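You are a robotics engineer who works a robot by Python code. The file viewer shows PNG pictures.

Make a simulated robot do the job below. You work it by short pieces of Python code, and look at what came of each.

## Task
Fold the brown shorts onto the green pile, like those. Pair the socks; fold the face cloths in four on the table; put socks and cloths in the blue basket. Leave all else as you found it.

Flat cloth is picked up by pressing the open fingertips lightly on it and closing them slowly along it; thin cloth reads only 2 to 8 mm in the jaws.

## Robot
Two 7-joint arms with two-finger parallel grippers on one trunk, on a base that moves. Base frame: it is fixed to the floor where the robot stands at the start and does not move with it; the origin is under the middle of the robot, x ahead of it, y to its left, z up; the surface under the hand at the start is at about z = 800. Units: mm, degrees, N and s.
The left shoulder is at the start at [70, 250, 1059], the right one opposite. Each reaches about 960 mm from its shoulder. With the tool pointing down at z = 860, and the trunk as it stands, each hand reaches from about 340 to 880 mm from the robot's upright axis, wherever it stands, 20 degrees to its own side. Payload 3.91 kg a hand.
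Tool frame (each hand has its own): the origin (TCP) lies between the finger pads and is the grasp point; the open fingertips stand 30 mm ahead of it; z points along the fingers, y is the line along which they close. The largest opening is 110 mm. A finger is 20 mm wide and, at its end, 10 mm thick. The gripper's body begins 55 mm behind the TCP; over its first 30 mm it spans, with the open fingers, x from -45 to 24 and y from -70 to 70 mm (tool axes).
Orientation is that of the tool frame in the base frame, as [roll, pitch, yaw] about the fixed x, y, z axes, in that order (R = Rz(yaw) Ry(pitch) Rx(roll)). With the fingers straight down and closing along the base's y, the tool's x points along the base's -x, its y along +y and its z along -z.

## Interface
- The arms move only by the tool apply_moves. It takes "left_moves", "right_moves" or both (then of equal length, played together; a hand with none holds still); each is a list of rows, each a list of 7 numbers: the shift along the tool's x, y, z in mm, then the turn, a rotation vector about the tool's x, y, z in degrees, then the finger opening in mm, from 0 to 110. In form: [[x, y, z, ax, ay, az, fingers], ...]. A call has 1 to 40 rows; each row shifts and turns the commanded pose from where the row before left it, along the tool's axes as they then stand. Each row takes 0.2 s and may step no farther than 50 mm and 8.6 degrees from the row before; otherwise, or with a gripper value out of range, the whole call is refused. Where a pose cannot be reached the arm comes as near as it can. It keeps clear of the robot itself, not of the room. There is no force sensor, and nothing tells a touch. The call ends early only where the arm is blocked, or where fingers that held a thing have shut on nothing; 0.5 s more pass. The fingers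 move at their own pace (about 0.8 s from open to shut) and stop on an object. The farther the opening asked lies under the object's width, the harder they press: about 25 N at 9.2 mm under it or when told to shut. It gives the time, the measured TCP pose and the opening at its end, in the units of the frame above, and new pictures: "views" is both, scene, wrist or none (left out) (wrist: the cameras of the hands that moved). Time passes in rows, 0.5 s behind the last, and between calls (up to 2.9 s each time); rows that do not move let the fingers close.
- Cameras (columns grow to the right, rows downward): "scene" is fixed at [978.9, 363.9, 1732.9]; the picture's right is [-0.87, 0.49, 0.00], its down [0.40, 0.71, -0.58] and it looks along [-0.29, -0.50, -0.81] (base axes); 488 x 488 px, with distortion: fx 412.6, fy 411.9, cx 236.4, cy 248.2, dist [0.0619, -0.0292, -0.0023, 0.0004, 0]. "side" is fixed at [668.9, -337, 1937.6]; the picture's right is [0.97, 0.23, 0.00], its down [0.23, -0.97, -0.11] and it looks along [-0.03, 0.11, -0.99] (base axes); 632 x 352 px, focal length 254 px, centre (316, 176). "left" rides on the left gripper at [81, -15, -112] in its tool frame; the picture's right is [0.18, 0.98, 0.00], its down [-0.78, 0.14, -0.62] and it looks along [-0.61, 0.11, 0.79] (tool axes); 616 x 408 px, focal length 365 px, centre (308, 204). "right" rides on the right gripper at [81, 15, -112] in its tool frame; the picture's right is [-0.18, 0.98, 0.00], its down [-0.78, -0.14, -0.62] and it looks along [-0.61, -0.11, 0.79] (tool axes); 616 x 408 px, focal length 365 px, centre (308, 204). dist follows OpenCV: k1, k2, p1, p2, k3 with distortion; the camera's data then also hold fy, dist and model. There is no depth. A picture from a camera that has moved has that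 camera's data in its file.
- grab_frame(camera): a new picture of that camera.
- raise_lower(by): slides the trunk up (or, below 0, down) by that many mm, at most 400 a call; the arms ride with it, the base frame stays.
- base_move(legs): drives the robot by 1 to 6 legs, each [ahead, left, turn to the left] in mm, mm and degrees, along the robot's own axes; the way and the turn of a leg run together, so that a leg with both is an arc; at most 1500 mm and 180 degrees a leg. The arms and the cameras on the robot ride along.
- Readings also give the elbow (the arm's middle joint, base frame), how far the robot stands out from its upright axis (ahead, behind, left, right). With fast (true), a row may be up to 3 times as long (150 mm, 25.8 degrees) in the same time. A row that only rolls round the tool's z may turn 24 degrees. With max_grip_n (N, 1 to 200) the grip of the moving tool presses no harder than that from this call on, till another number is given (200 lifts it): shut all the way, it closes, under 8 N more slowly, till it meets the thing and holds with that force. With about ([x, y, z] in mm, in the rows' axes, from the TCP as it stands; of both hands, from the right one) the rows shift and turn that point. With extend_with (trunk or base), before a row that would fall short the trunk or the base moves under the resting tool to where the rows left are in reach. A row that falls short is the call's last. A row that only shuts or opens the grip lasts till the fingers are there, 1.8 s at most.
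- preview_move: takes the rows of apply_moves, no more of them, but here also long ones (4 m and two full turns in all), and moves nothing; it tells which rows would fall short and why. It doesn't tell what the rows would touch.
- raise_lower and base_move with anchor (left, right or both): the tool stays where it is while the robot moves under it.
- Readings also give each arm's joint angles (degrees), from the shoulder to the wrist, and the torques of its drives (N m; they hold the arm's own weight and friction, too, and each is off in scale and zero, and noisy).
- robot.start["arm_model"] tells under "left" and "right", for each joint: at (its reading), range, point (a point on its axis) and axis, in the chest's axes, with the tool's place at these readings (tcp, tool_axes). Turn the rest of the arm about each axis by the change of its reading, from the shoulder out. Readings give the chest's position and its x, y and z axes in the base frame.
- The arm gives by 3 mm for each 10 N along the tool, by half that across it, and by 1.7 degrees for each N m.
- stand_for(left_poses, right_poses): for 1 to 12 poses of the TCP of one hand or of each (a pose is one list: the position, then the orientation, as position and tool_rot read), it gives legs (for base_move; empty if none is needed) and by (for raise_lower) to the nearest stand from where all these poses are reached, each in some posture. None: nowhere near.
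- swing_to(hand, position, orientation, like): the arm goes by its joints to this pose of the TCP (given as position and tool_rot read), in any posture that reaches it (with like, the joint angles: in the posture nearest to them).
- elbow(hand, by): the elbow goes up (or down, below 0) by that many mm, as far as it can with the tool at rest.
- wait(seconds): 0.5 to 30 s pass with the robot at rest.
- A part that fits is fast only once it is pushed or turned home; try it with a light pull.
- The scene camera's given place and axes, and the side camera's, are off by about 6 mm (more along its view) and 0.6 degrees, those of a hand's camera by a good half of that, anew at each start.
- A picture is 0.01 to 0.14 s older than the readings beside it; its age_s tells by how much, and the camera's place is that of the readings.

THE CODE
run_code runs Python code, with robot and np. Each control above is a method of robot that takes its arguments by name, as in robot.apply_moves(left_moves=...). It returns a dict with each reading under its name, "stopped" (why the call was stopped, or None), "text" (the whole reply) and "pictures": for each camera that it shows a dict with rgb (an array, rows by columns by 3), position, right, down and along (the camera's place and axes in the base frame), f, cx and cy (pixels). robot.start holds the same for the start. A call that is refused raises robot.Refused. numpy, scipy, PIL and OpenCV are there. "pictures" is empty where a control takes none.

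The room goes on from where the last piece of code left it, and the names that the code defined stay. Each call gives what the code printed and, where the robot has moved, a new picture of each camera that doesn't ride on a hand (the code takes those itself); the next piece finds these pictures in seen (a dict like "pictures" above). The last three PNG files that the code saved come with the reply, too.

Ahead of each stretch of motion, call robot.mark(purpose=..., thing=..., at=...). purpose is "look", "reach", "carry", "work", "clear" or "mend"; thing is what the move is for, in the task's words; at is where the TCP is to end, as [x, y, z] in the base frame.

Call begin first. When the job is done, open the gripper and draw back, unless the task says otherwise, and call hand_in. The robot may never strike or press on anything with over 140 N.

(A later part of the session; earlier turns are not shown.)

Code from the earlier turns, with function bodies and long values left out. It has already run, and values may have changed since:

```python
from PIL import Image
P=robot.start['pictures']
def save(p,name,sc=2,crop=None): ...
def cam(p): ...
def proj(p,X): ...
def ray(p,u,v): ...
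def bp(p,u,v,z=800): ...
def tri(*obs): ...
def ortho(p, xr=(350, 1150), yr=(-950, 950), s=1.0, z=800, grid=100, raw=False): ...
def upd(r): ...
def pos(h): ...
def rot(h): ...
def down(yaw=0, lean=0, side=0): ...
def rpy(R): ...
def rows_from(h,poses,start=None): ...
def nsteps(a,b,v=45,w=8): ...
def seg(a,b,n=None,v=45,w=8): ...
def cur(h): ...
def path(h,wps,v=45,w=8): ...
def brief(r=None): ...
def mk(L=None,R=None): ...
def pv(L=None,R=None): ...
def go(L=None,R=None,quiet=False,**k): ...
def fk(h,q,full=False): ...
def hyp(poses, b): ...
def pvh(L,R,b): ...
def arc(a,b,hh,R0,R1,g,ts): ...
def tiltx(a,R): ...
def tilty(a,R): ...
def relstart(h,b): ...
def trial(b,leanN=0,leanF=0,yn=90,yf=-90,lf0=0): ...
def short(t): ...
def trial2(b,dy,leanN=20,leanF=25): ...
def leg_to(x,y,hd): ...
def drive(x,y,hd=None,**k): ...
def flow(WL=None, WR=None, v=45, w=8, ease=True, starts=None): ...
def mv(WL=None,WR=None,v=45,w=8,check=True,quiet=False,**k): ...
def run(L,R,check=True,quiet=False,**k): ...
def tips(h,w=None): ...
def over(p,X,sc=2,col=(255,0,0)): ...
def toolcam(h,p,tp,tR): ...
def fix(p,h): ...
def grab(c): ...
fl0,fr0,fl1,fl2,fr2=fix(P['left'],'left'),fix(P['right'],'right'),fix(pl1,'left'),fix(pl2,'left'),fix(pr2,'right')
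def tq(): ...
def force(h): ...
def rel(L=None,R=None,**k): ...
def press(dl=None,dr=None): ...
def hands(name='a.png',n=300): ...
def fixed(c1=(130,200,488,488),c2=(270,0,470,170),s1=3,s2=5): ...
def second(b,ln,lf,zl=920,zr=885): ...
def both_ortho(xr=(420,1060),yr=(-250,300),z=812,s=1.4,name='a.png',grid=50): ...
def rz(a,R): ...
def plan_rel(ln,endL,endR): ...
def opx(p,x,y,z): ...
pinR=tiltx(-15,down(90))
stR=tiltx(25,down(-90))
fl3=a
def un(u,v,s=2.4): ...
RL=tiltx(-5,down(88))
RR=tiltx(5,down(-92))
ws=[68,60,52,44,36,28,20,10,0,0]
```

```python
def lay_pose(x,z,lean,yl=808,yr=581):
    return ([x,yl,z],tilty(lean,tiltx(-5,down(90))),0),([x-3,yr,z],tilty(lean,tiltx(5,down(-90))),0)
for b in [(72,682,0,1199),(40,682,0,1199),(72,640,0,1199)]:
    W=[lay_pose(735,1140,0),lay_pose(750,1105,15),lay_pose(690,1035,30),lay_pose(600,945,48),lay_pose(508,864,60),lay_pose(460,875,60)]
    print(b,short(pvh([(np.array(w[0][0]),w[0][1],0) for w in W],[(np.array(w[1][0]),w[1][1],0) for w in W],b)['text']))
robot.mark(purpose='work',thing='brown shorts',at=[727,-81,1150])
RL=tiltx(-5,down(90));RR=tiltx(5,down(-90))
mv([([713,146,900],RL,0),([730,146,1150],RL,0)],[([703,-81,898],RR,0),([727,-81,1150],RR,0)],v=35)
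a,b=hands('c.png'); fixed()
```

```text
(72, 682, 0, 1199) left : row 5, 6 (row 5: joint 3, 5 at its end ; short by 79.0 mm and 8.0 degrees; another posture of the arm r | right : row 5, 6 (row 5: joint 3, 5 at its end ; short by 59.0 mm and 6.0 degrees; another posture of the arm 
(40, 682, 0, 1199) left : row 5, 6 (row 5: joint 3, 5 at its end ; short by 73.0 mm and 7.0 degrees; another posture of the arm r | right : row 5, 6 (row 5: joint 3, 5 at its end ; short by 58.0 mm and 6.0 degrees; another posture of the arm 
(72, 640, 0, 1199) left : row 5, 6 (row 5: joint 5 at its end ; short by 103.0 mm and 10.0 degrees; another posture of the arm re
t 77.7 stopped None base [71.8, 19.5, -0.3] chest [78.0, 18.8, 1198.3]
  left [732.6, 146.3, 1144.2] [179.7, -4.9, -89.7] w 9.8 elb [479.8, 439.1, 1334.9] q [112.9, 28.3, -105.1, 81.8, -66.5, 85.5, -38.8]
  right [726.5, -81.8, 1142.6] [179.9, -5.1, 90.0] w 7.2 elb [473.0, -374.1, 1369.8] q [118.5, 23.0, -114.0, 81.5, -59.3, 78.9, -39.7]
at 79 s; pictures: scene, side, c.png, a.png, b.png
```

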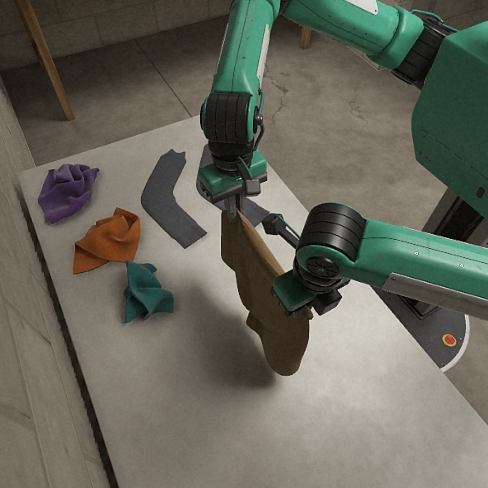

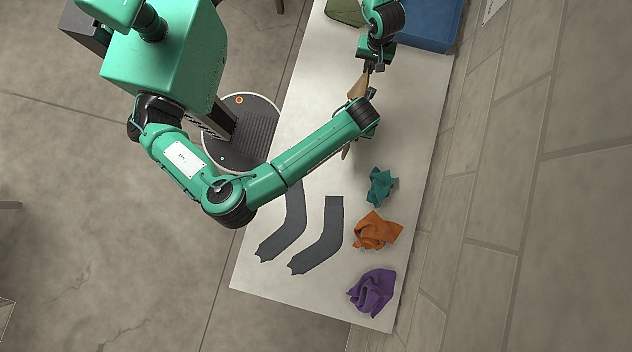

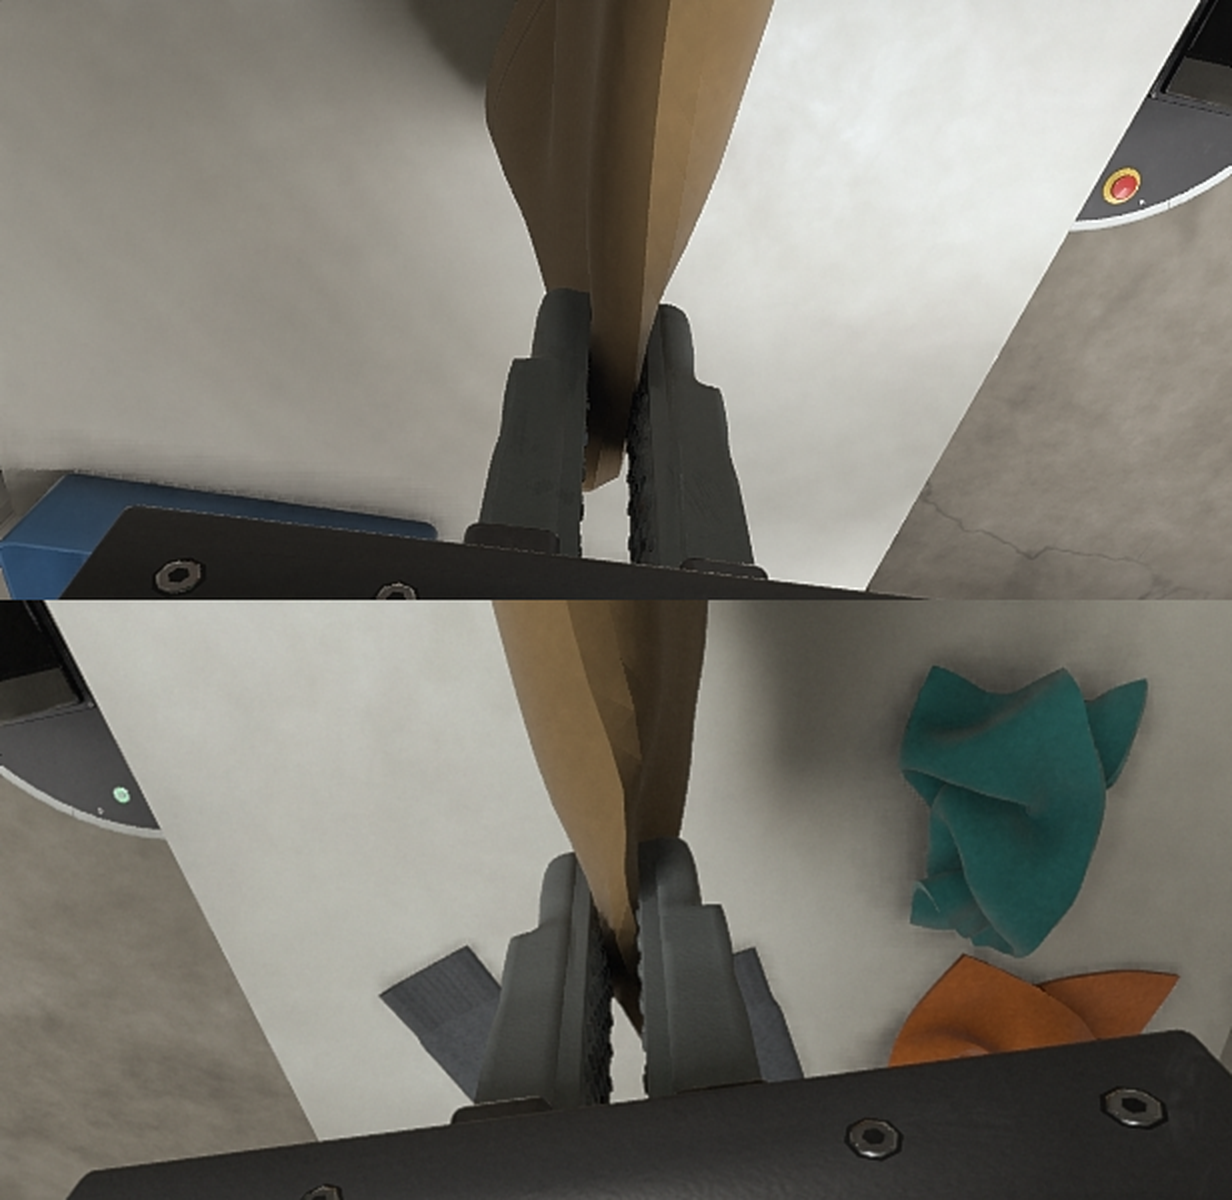

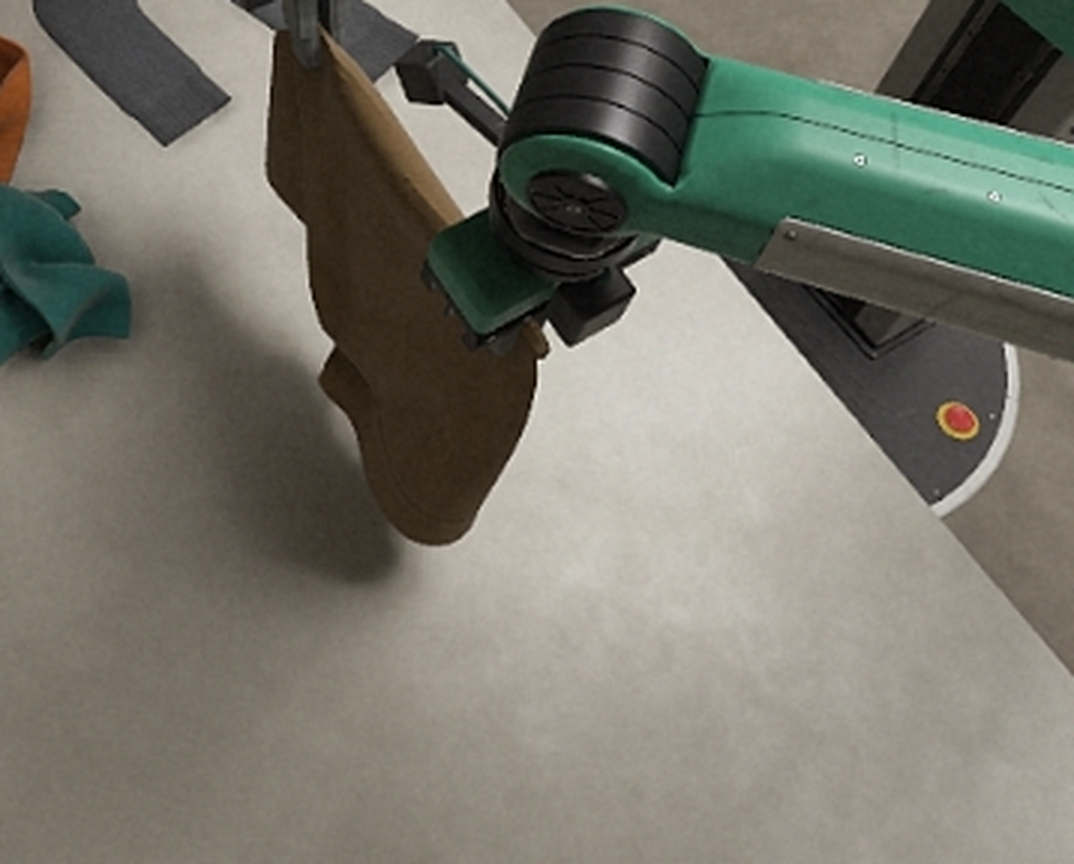

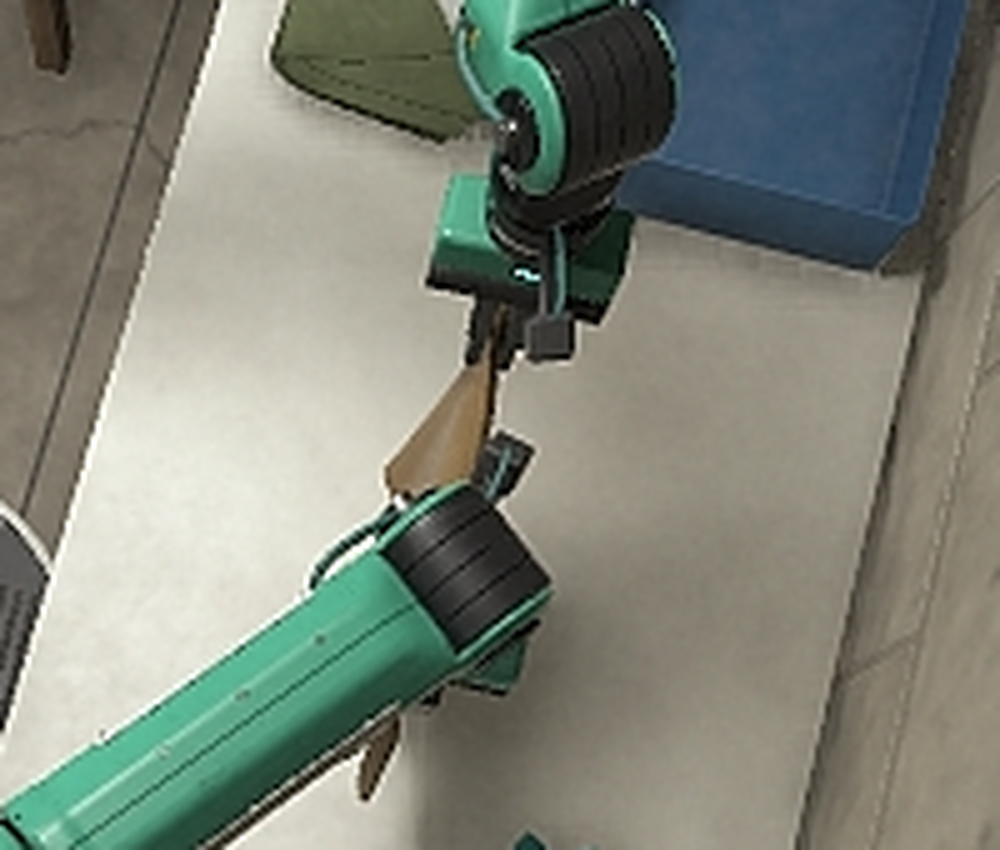

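```python
teal_r=b
def laytest(b,le):
    W=[lay_pose(735,1140,0),lay_pose(750,1105,15),lay_pose(690,1035,le*.5),lay_pose(600,945,le*.8),lay_pose(550,900,le*.9),lay_pose(508,864,le),lay_pose(460,885,le)]
    return short(pvh([(np.array(w[0][0]),w[0][1],0) for w in W],[(np.array(w[1][0]),w[1][1],0) for w in W],b)['text'])
for b in [(20,682,0,1199),(-30,682,0,1199),(20,682,0,1120),(-20,682,0,1120),(0,682,0,1060),(40,682,0,1060)]:
    for le in (45,55): print(b,le,laytest(b,le))
```

```text
(20, 682, 0, 1199) 45 every row is in reach
(20, 682, 0, 1199) 55 left : row 6, 7 (row 6: joint 3, 5 at its end ; short by 46.0 mm and 5.0 degrees; another posture of the arm r | right : row 6, 7 (row 6: joint 3, 5 at its end ; short by 24.0 mm and 3.0 degrees; another posture of the arm 
(-30, 682, 0, 1199) 45 every row is in reach
(-30, 682, 0, 1199) 55 left : row 6, 7 (row 6: joint 3, 5 at its end ; short by 37.0 mm and 4.0 degrees; another posture of the arm r | right : row 6, 7 (row 6: joint 3, 5 at its end ; short by 18.0 mm and 2.0 degrees; another posture of the arm 
(20, 682, 0, 1120) 45 every row is in reach
(20, 682, 0, 1120) 55 left : row 7 (row 7: joint 4, 5 at its end ; short by 10.0 mm and 0.0 degrees; the last pose is in reach with 
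(-20, 682, 0, 1120) 45 every row is in reach
(-20, 682, 0, 1120) 55 every row is in reach
(0, 682, 0, 1060) 45 every row is in reach
(0, 682, 0, 1060) 55 left : row 7 (row 7: joint 4 at its end ; short by 16.0 mm and 0.0 degrees; the last pose is in reach with the | right : row 7 (row 7: joint 4 at its end ; short by 5.0 mm and 0.0 degrees; the last pose is in reach with the
(40, 682, 0, 1060) 45 left : row 7 (row 7: joint 4 at its end ; short by 40.0 mm and 0.0 degrees; the last pose is in reach with the | right : row 7 (row 7: joint 4 at its end ; short by 29.0 mm and 0.0 degrees; the last pose is in reach with th
(40, 682, 0, 1060) 55 left : row 7 (row 7: joint 4 at its end ; short by 54.0 mm and 0.0 degrees; the last pose is in reach with the | right : row 7 (row 7: joint 4 at its end ; short by 43.0 mm and 0.0 degrees; the last pose is in reach with th
at 82 s; pictures: scene, side
```

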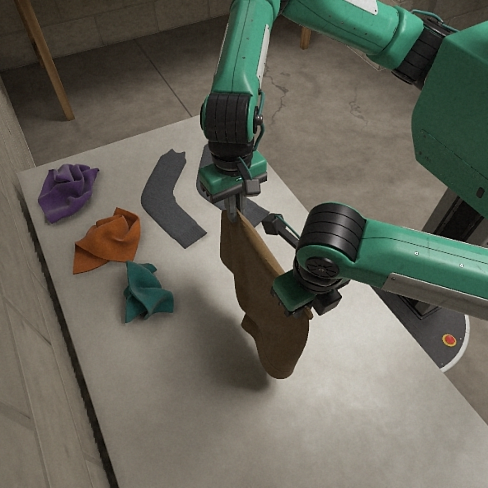

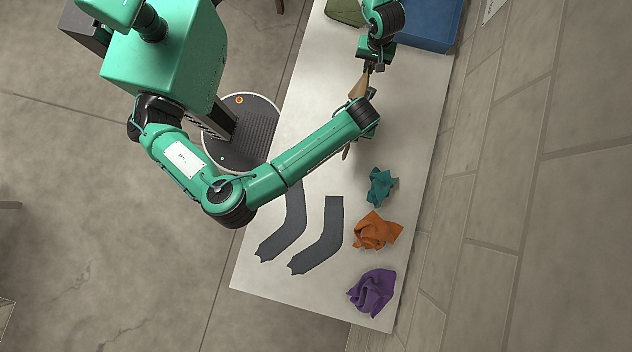

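```python
robot.mark(purpose='carry',thing='brown shorts',at=[680,581,1143])
drive(20,682,0)
a,b=hands('c.png'); 
Image.fromarray(np.hstack([ortho(a,(420,900),(480,950),1.6,829,50),ortho(b,(420,900),(400,870),1.6,822,50)])).save('a.png')
```

```text
t 86.3 stopped None base [23.8, 679.9, -0.4] chest [29.3, 676.6, 1198.4]
  left [684.0, 802.8, 1144.0] [179.7, -4.9, -89.8] w 9.8 elb [431.9, 1096.7, 1335.2] q [112.9, 28.3, -105.1, 81.8, -66.5, 85.4, -38.8]
  right [677.9, 574.4, 1142.1] [179.9, -5.2, 89.9] w 7.2 elb [423.9, 285.1, 1370.1] q [118.4, 23.0, -114.0, 81.5, -59.3, 78.9, -39.7]
at 86 s; pictures: scene, side, c.png, a.png
```

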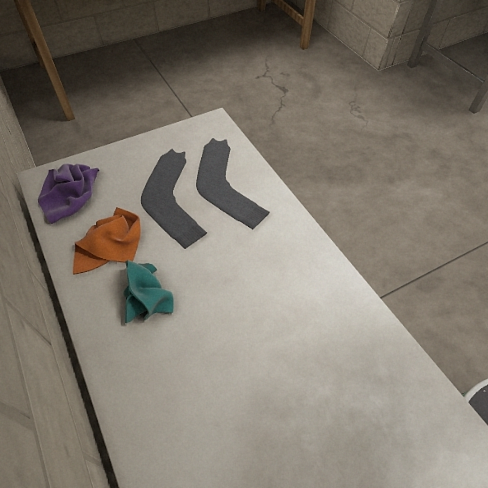

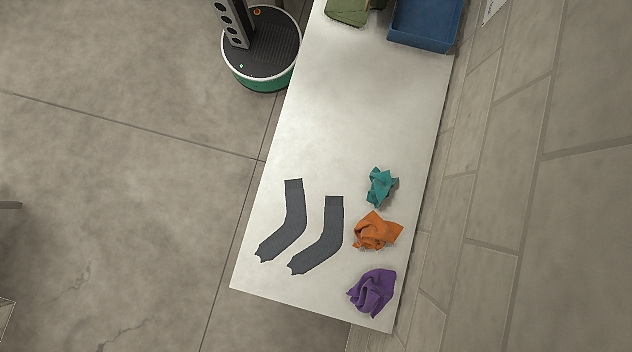

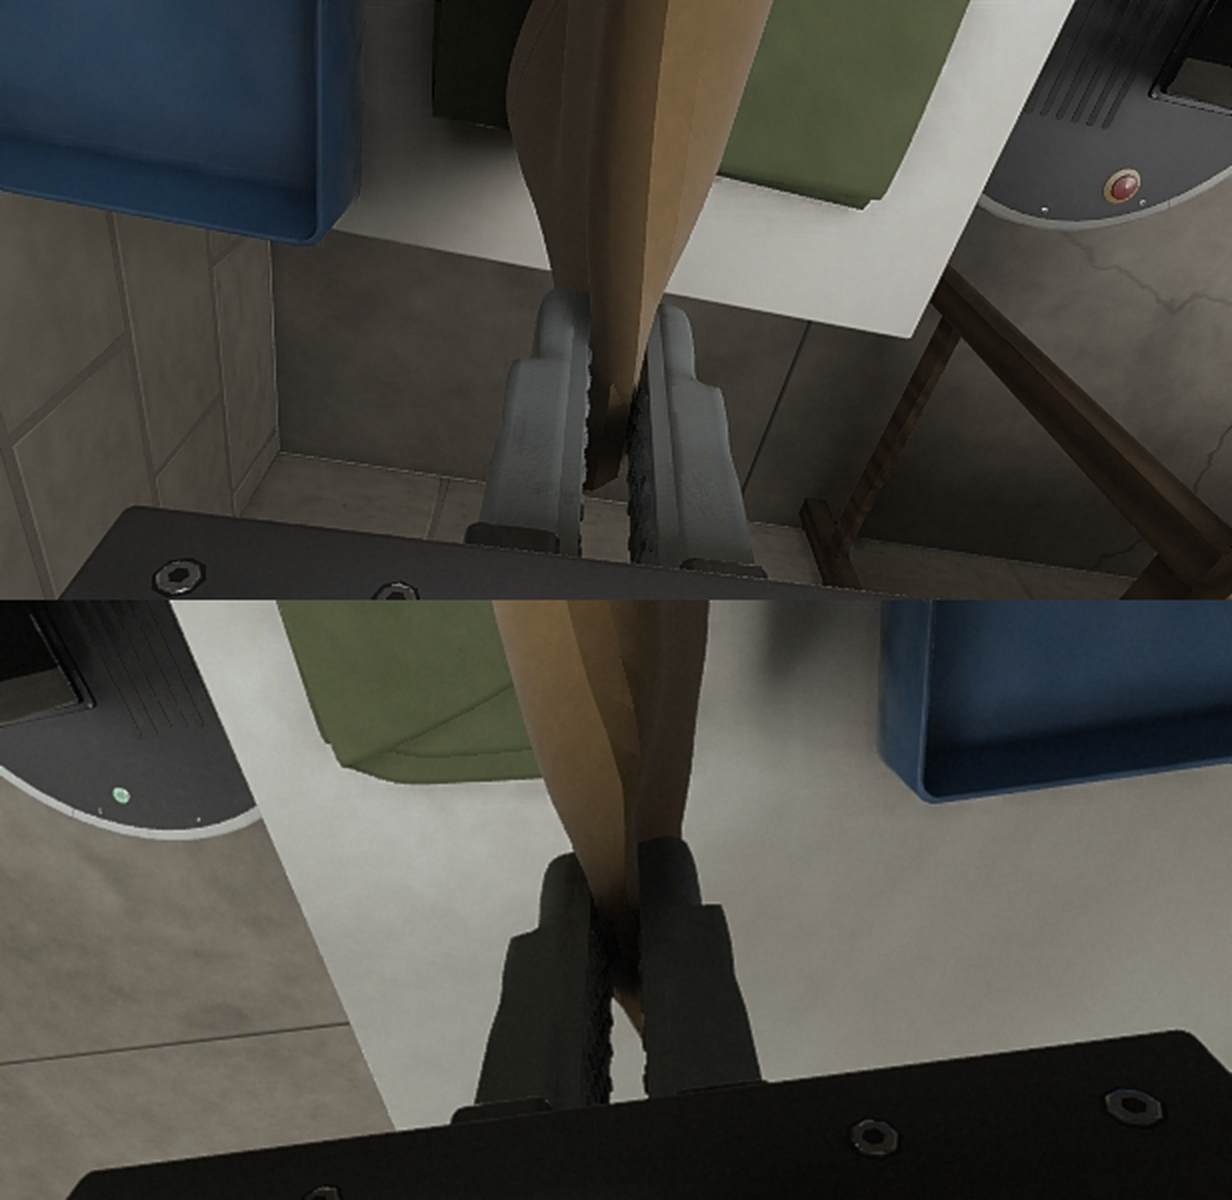

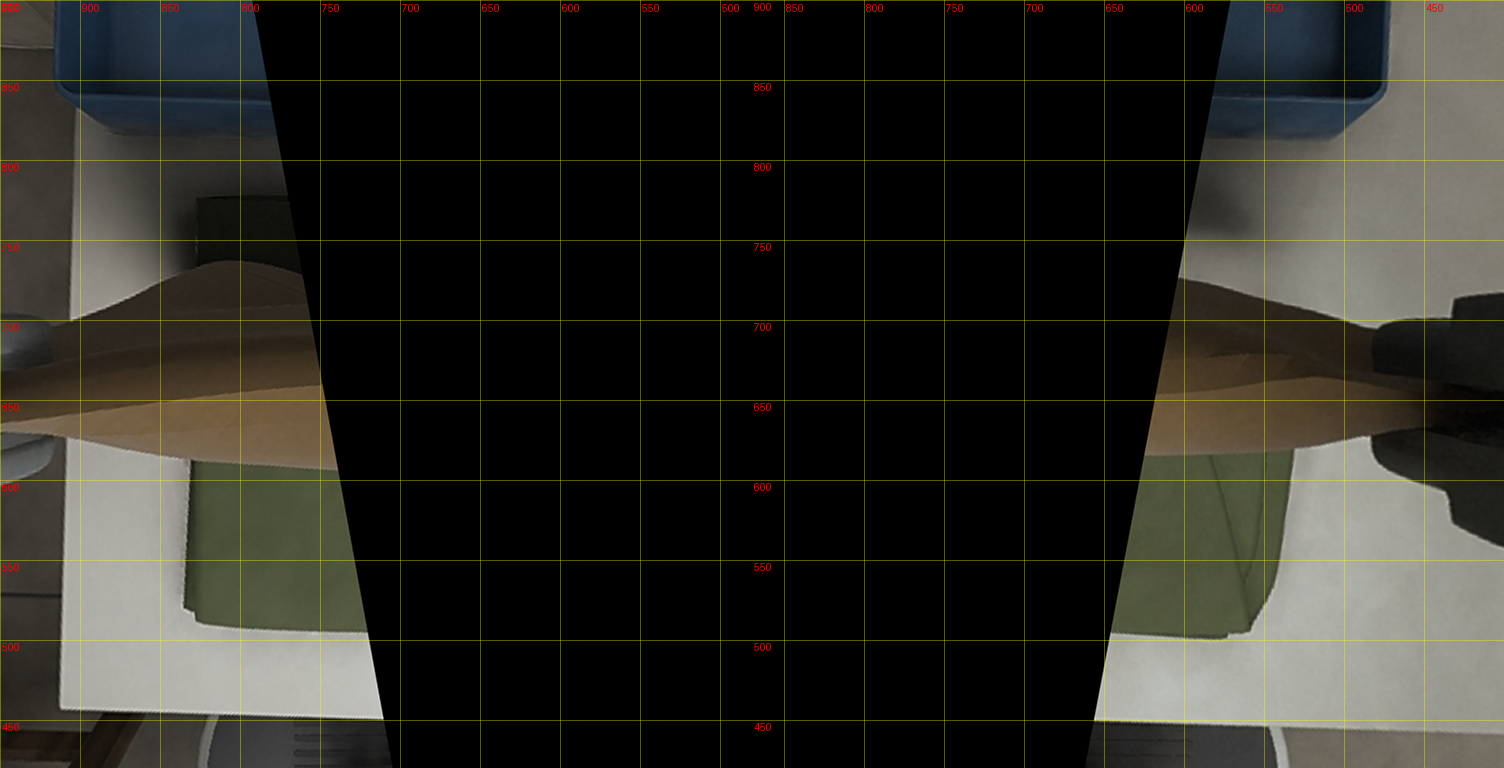

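```python
robot.mark(purpose='carry',thing='brown shorts',at=[512,578,866])
def lay(seq,v=28,**k):
    W=[lay_pose(x,z,l,806,578) for x,z,l in seq]
    return mv([w[0] for w in W],[w[1] for w in W],v=v,**k)
lay([(738,1138,0),(742,1110,6),(715,1070,15),(660,1012,27)],v=22)
a,b=hands('c.png'); save(grab('side'),'b.png',7,(300,0,470,70))
Image.fromarray(np.hstack([ortho(a,(420,900),(650,950),2,835,50),ortho(b,(420,900),(400,700),2,828,50)])).save('a.png')
```

```text
t 89.2 stopped None base [23.9, 680.0, -0.4] chest [28.8, 677.5, 1198.5]
  left [659.6, 806.9, 1011.4] [-153.1, -4.6, -92.1] w 9.6 elb [418.9, 1142.0, 1297.9] q [108.6, 35.5, -116.1, 108.1, -106.7, 58.6, -11.4]
  right [656.6, 578.7, 1012.2] [153.1, -4.4, 92.3] w 7.0 elb [425.1, 261.3, 1345.9] q [115.6, 26.5, -125.0, 106.5, -102.3, 51.3, -6.6]
at 90 s; pictures: scene, side, c.png, b.png, a.png
```

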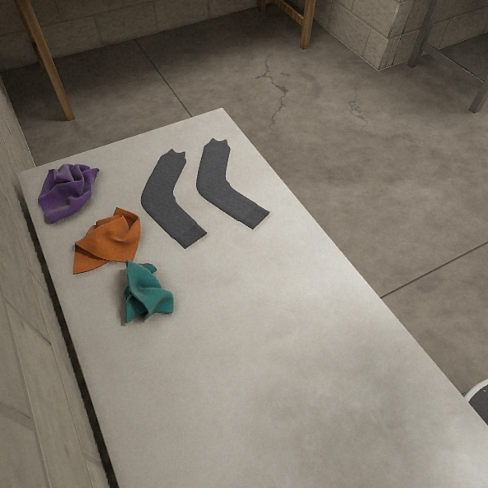

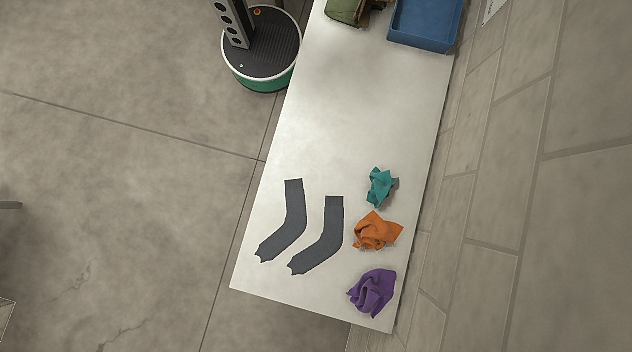

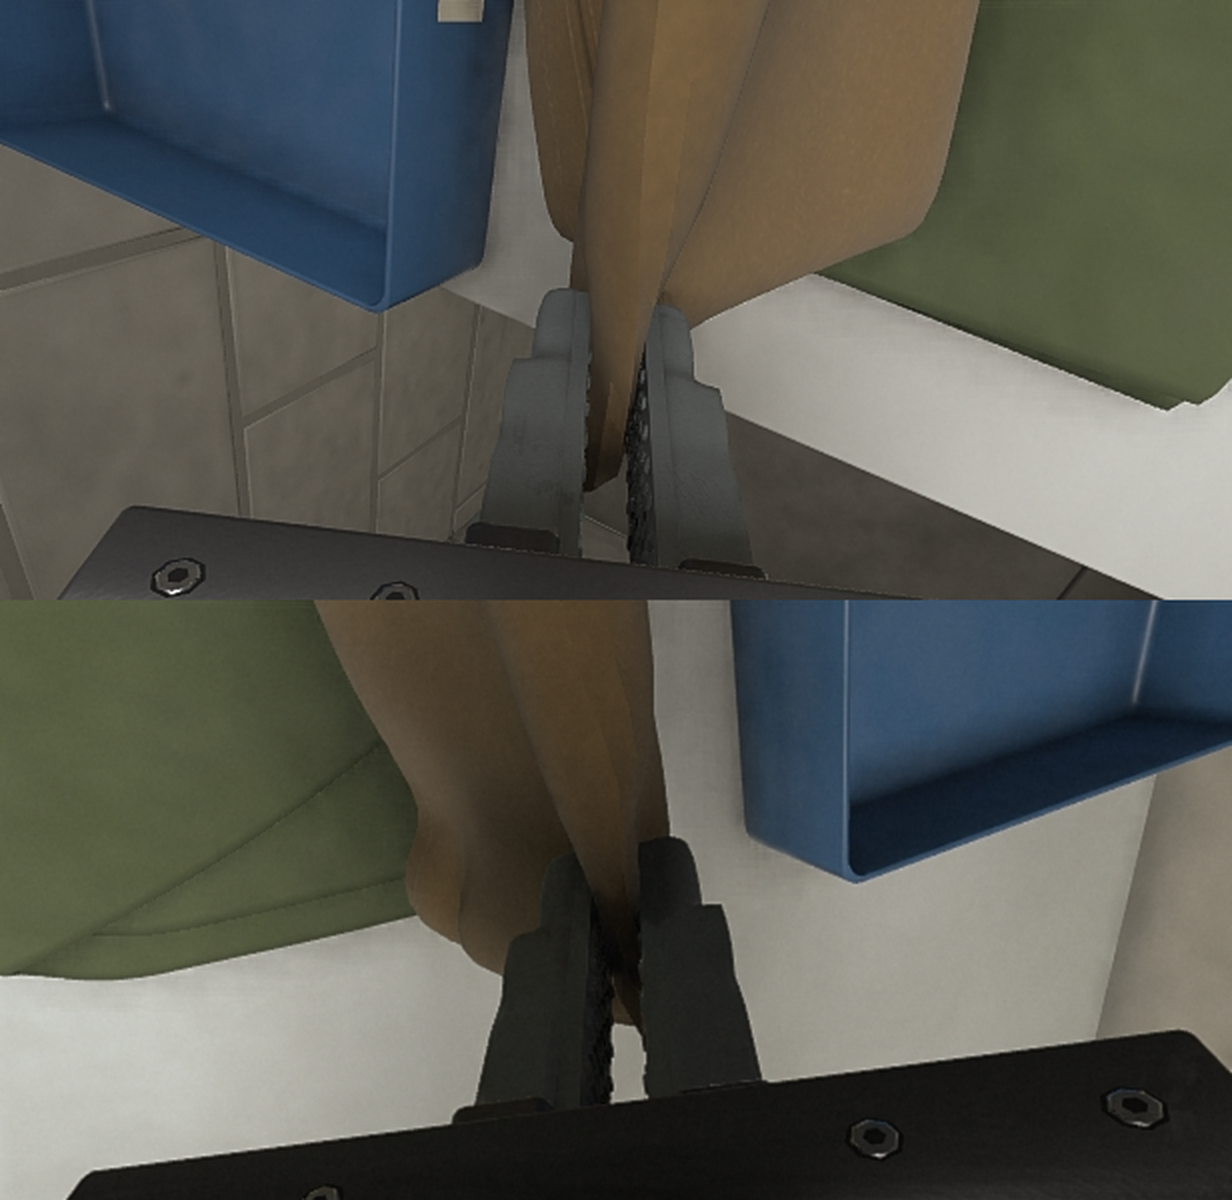

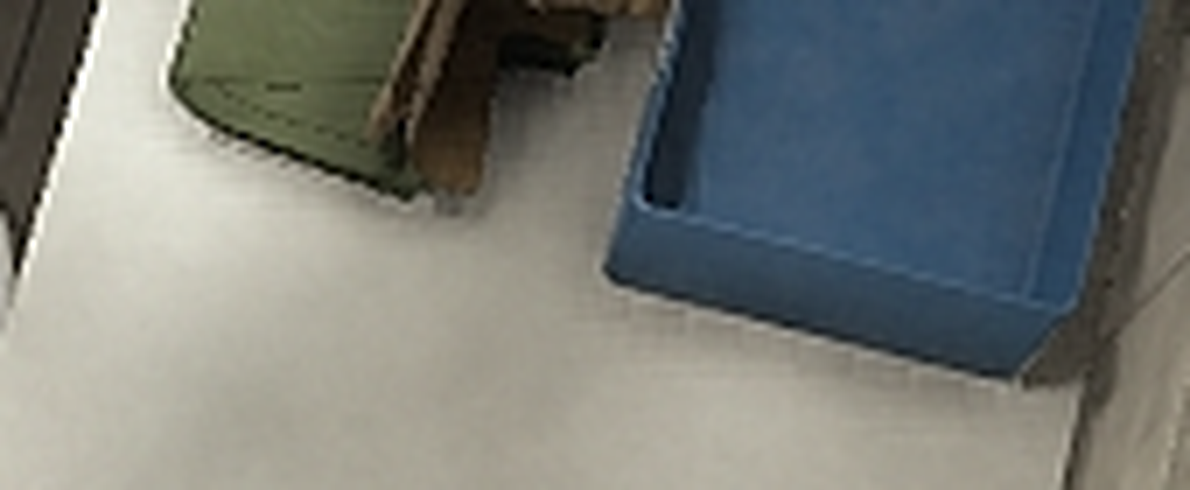

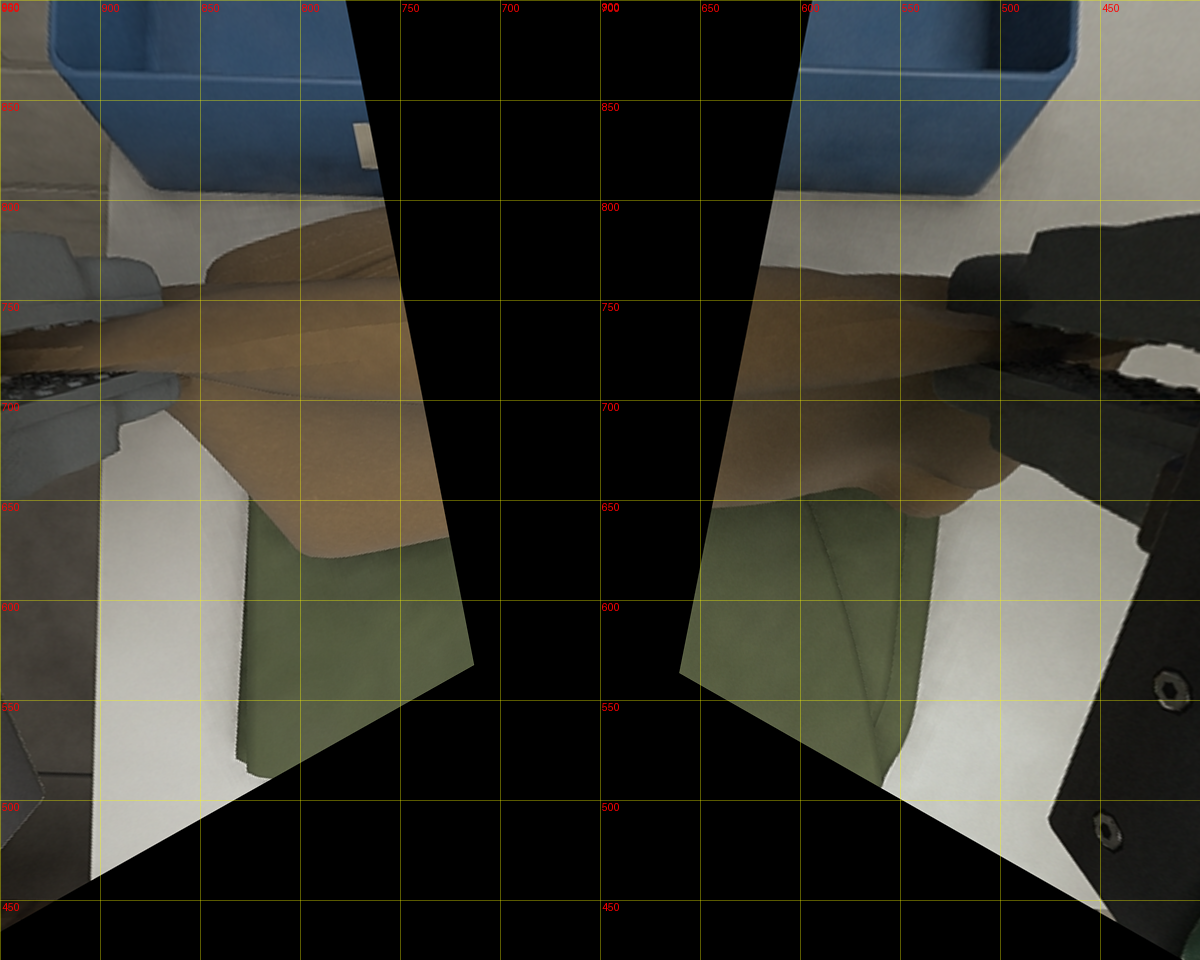

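```python
lay([(585,942,38),(513,867,46)],v=22)
a,b=hands('c.png'); save(grab('side'),'b.png',7,(300,0,470,70))
Image.fromarray(np.hstack([ortho(a,(420,900),(650,950),2,835,50),ortho(b,(420,900),(400,700),2,828,50)])).save('a.png')
```

```text
t 92.7 stopped None base [23.8, 679.9, -0.4] chest [27.4, 676.6, 1198.5]
  left [513.4, 805.3, 868.8] [-133.8, -3.0, -93.7] w 9.8 elb [469.0, 1049.0, 1278.2] q [104.6, 19.7, -146.7, 131.0, -164.2, 70.6, 51.4]
  right [509.0, 578.5, 866.9] [133.7, -3.7, 93.7] w 7.0 elb [457.0, 263.0, 1199.9] q [92.2, 26.0, -131.0, 129.2, -163.1, 77.0, 36.2]
at 93 s; pictures: scene, side, c.png, b.png, a.png
```

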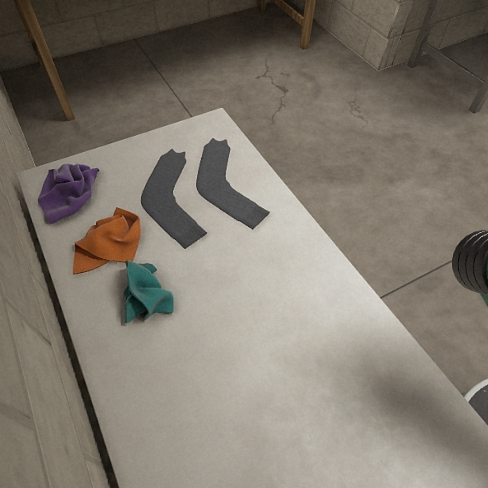

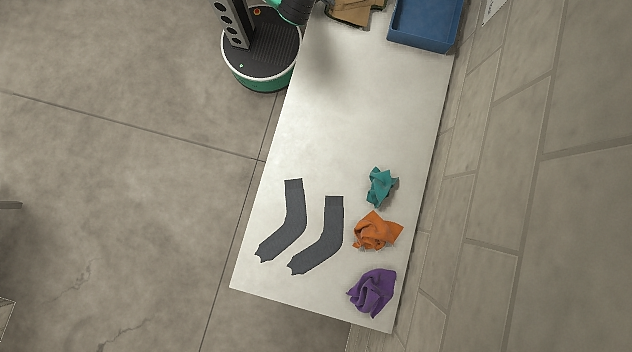

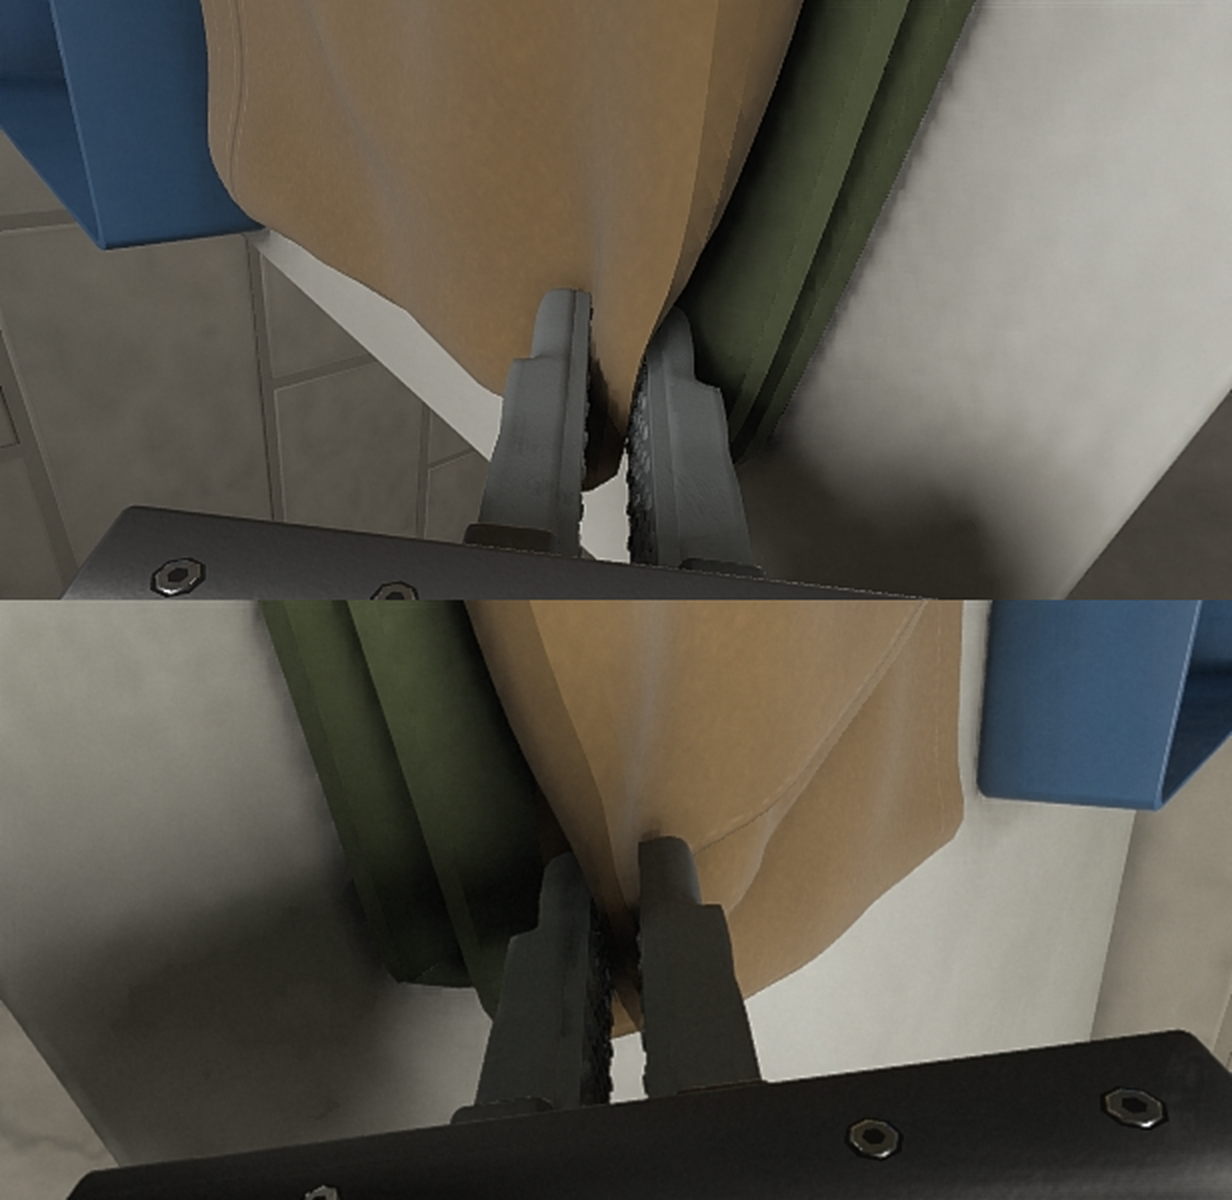

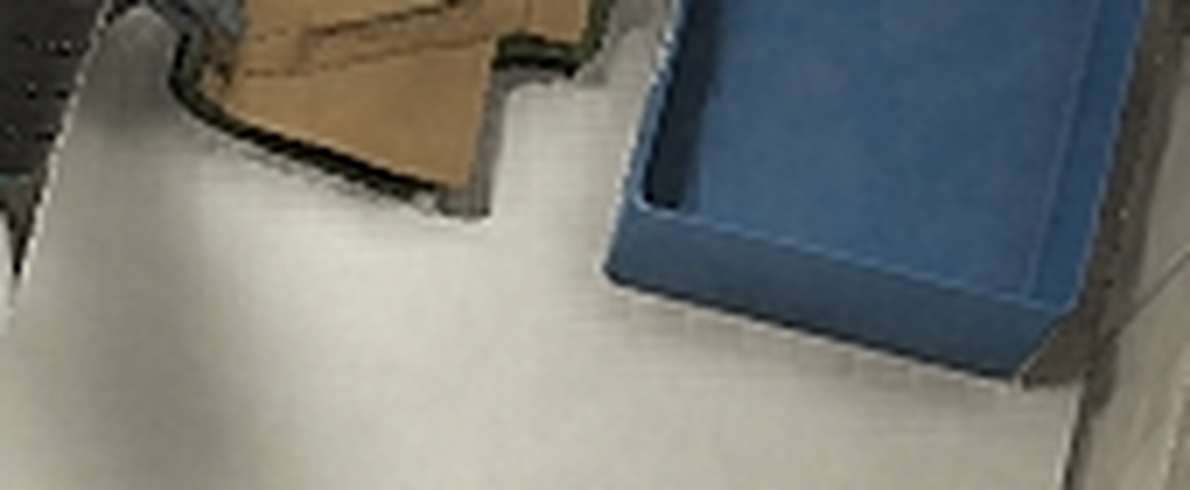

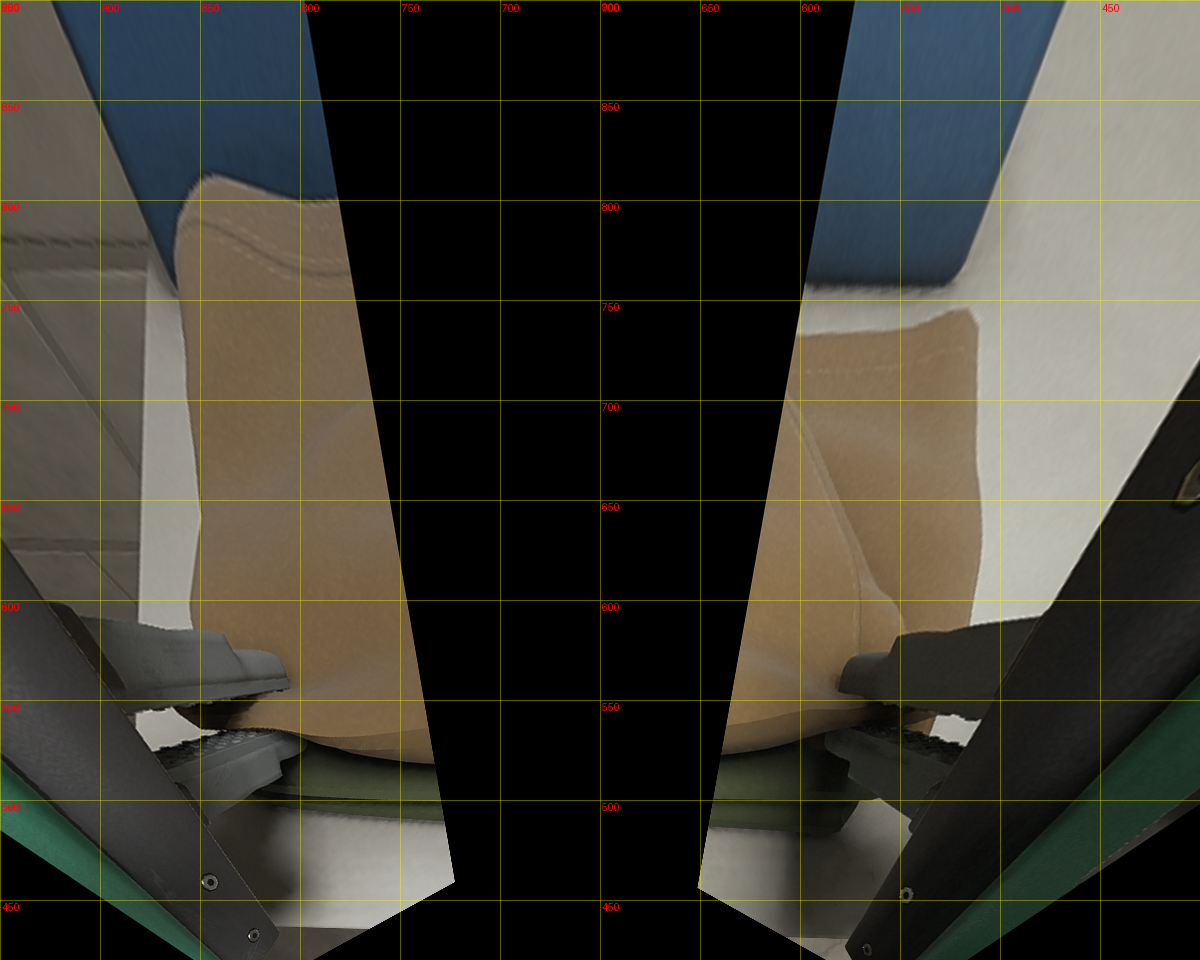

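```python
robot.mark(purpose='clear',thing='brown shorts',at=[470,578,990])
def lp(x,z,l,g):
    a,b=lay_pose(x,z,l,805,578); return (np.array(a[0],float),a[1],g),(np.array(b[0],float),b[1],g)
seq=[lp(506,866,44,0),lp(506,868,44,16),lp(508,872,44,28),lp(508,874,44,34),lp(498,875,43,34),lp(480,877,41,34),lp(462,885,37,34)]
L=[s[0] for s in seq];R=[s[1] for s in seq]
e=lp(450,935,22,50),lp(470,1010,5,60)
L2,R2=flow([s[0] for s in e],[s[1] for s in e],starts={'left':L[-1],'right':R[-1]})
run(L+L2,R+R2)
a,b=hands('c.png'); save(grab('side'),'b.png',7,(300,0,470,70))
```

```text
t 96.5 stopped None base [23.8, 680.0, -0.4] chest [27.8, 677.9, 1198.9]
  left [470.0, 807.2, 1007.2] [-174.9, -5.5, -90.6] w 58.2 elb [390.1, 1169.1, 1323.0] q [114.7, 40.1, -117.9, 129.1, -87.1, 63.7, -4.9]
  right [468.6, 578.3, 1008.5] [175.0, -4.8, 90.5] w 60.8 elb [408.2, 216.2, 1323.9] q [112.8, 34.1, -114.9, 126.9, -86.6, 64.7, -1.6]
at 96 s; pictures: scene, side, c.png, b.png
```

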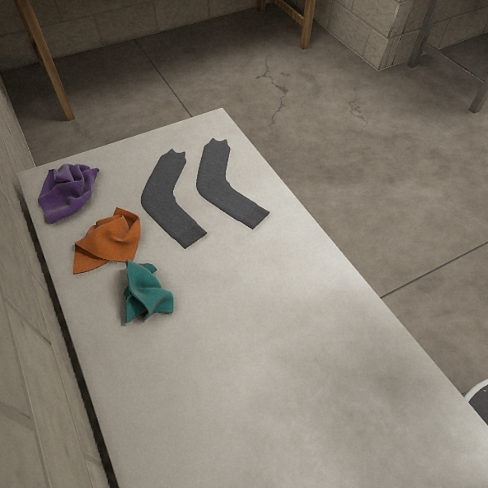

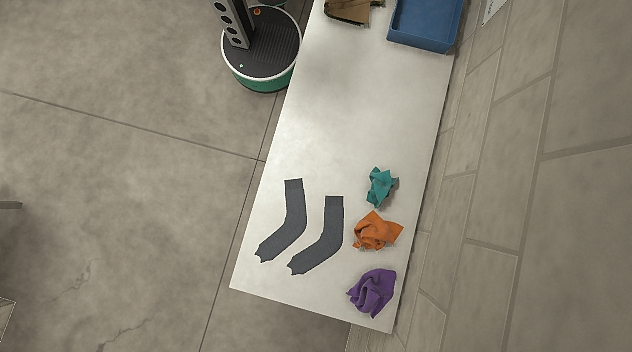

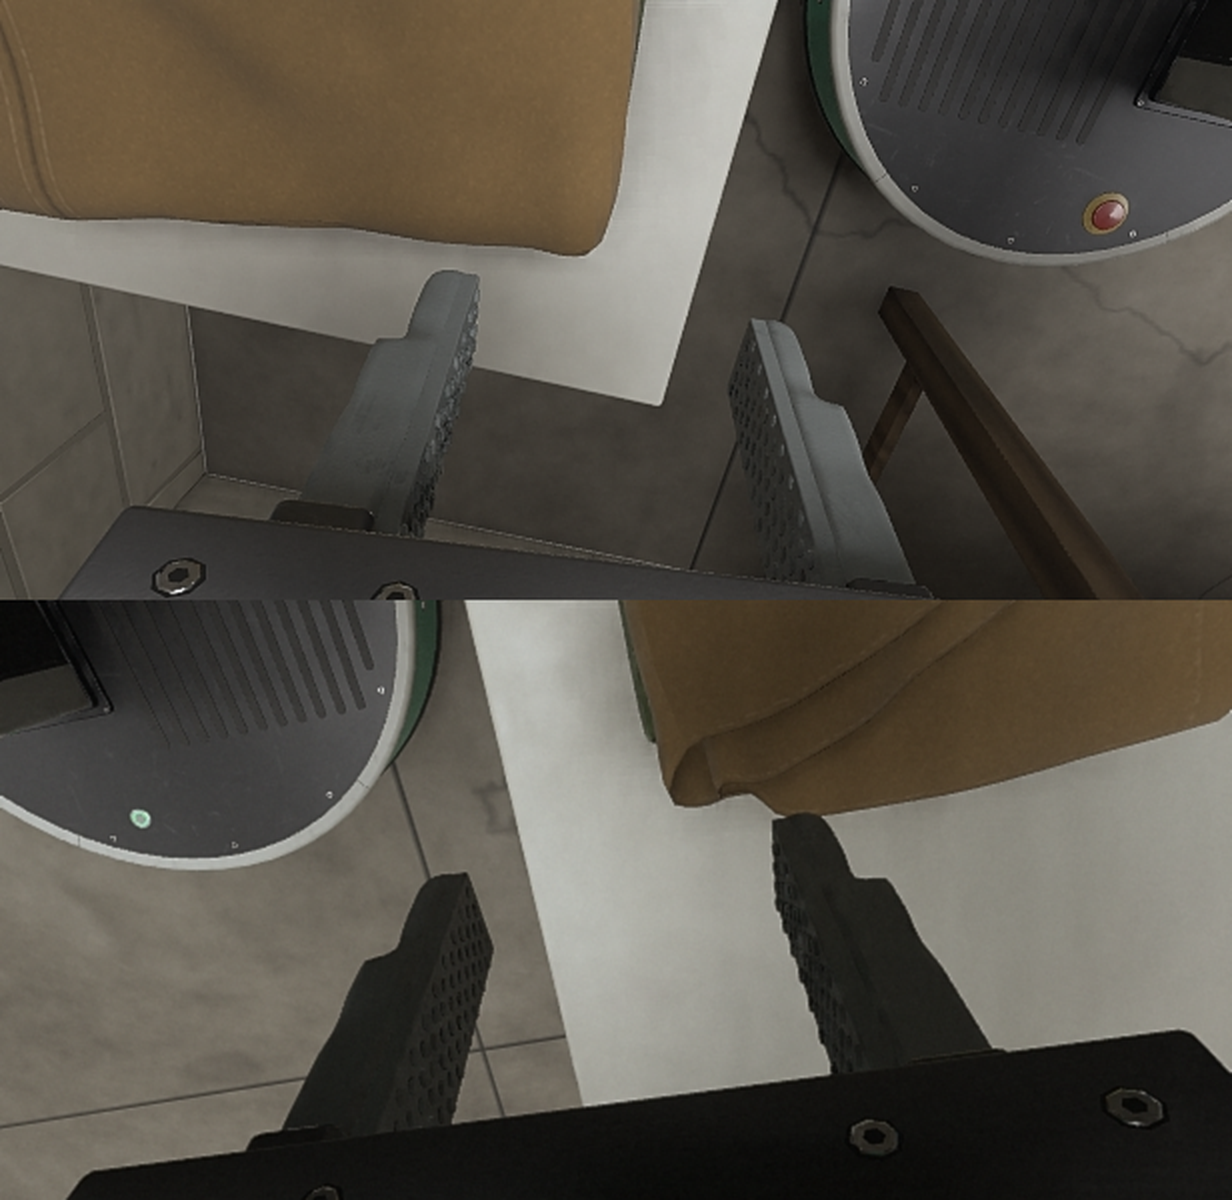

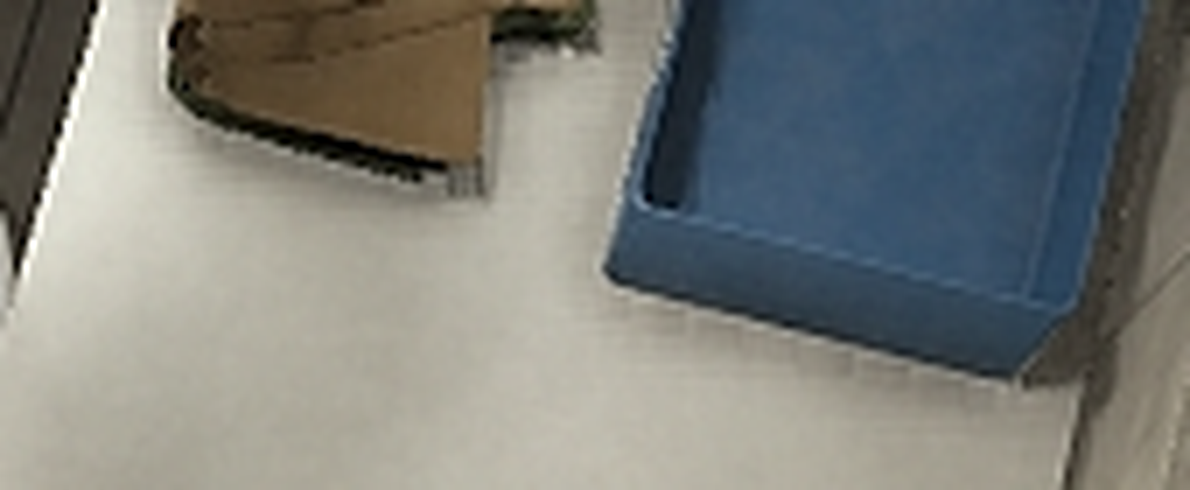

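```python
Image.fromarray(np.hstack([ortho(a,(420,850),(700,950),2,829,50),ortho(b,(420,850),(450,700),2,829,50)])).save('a.png')
sd=grab('side')
Image.fromarray(np.hstack([ortho(P['side'],(420,850),(450,750),2,818,50),ortho(sd,(420,850),(450,750),2,818,50)])).save('b.png')
```

```text
at 96 s; pictures: a.png, b.png
```

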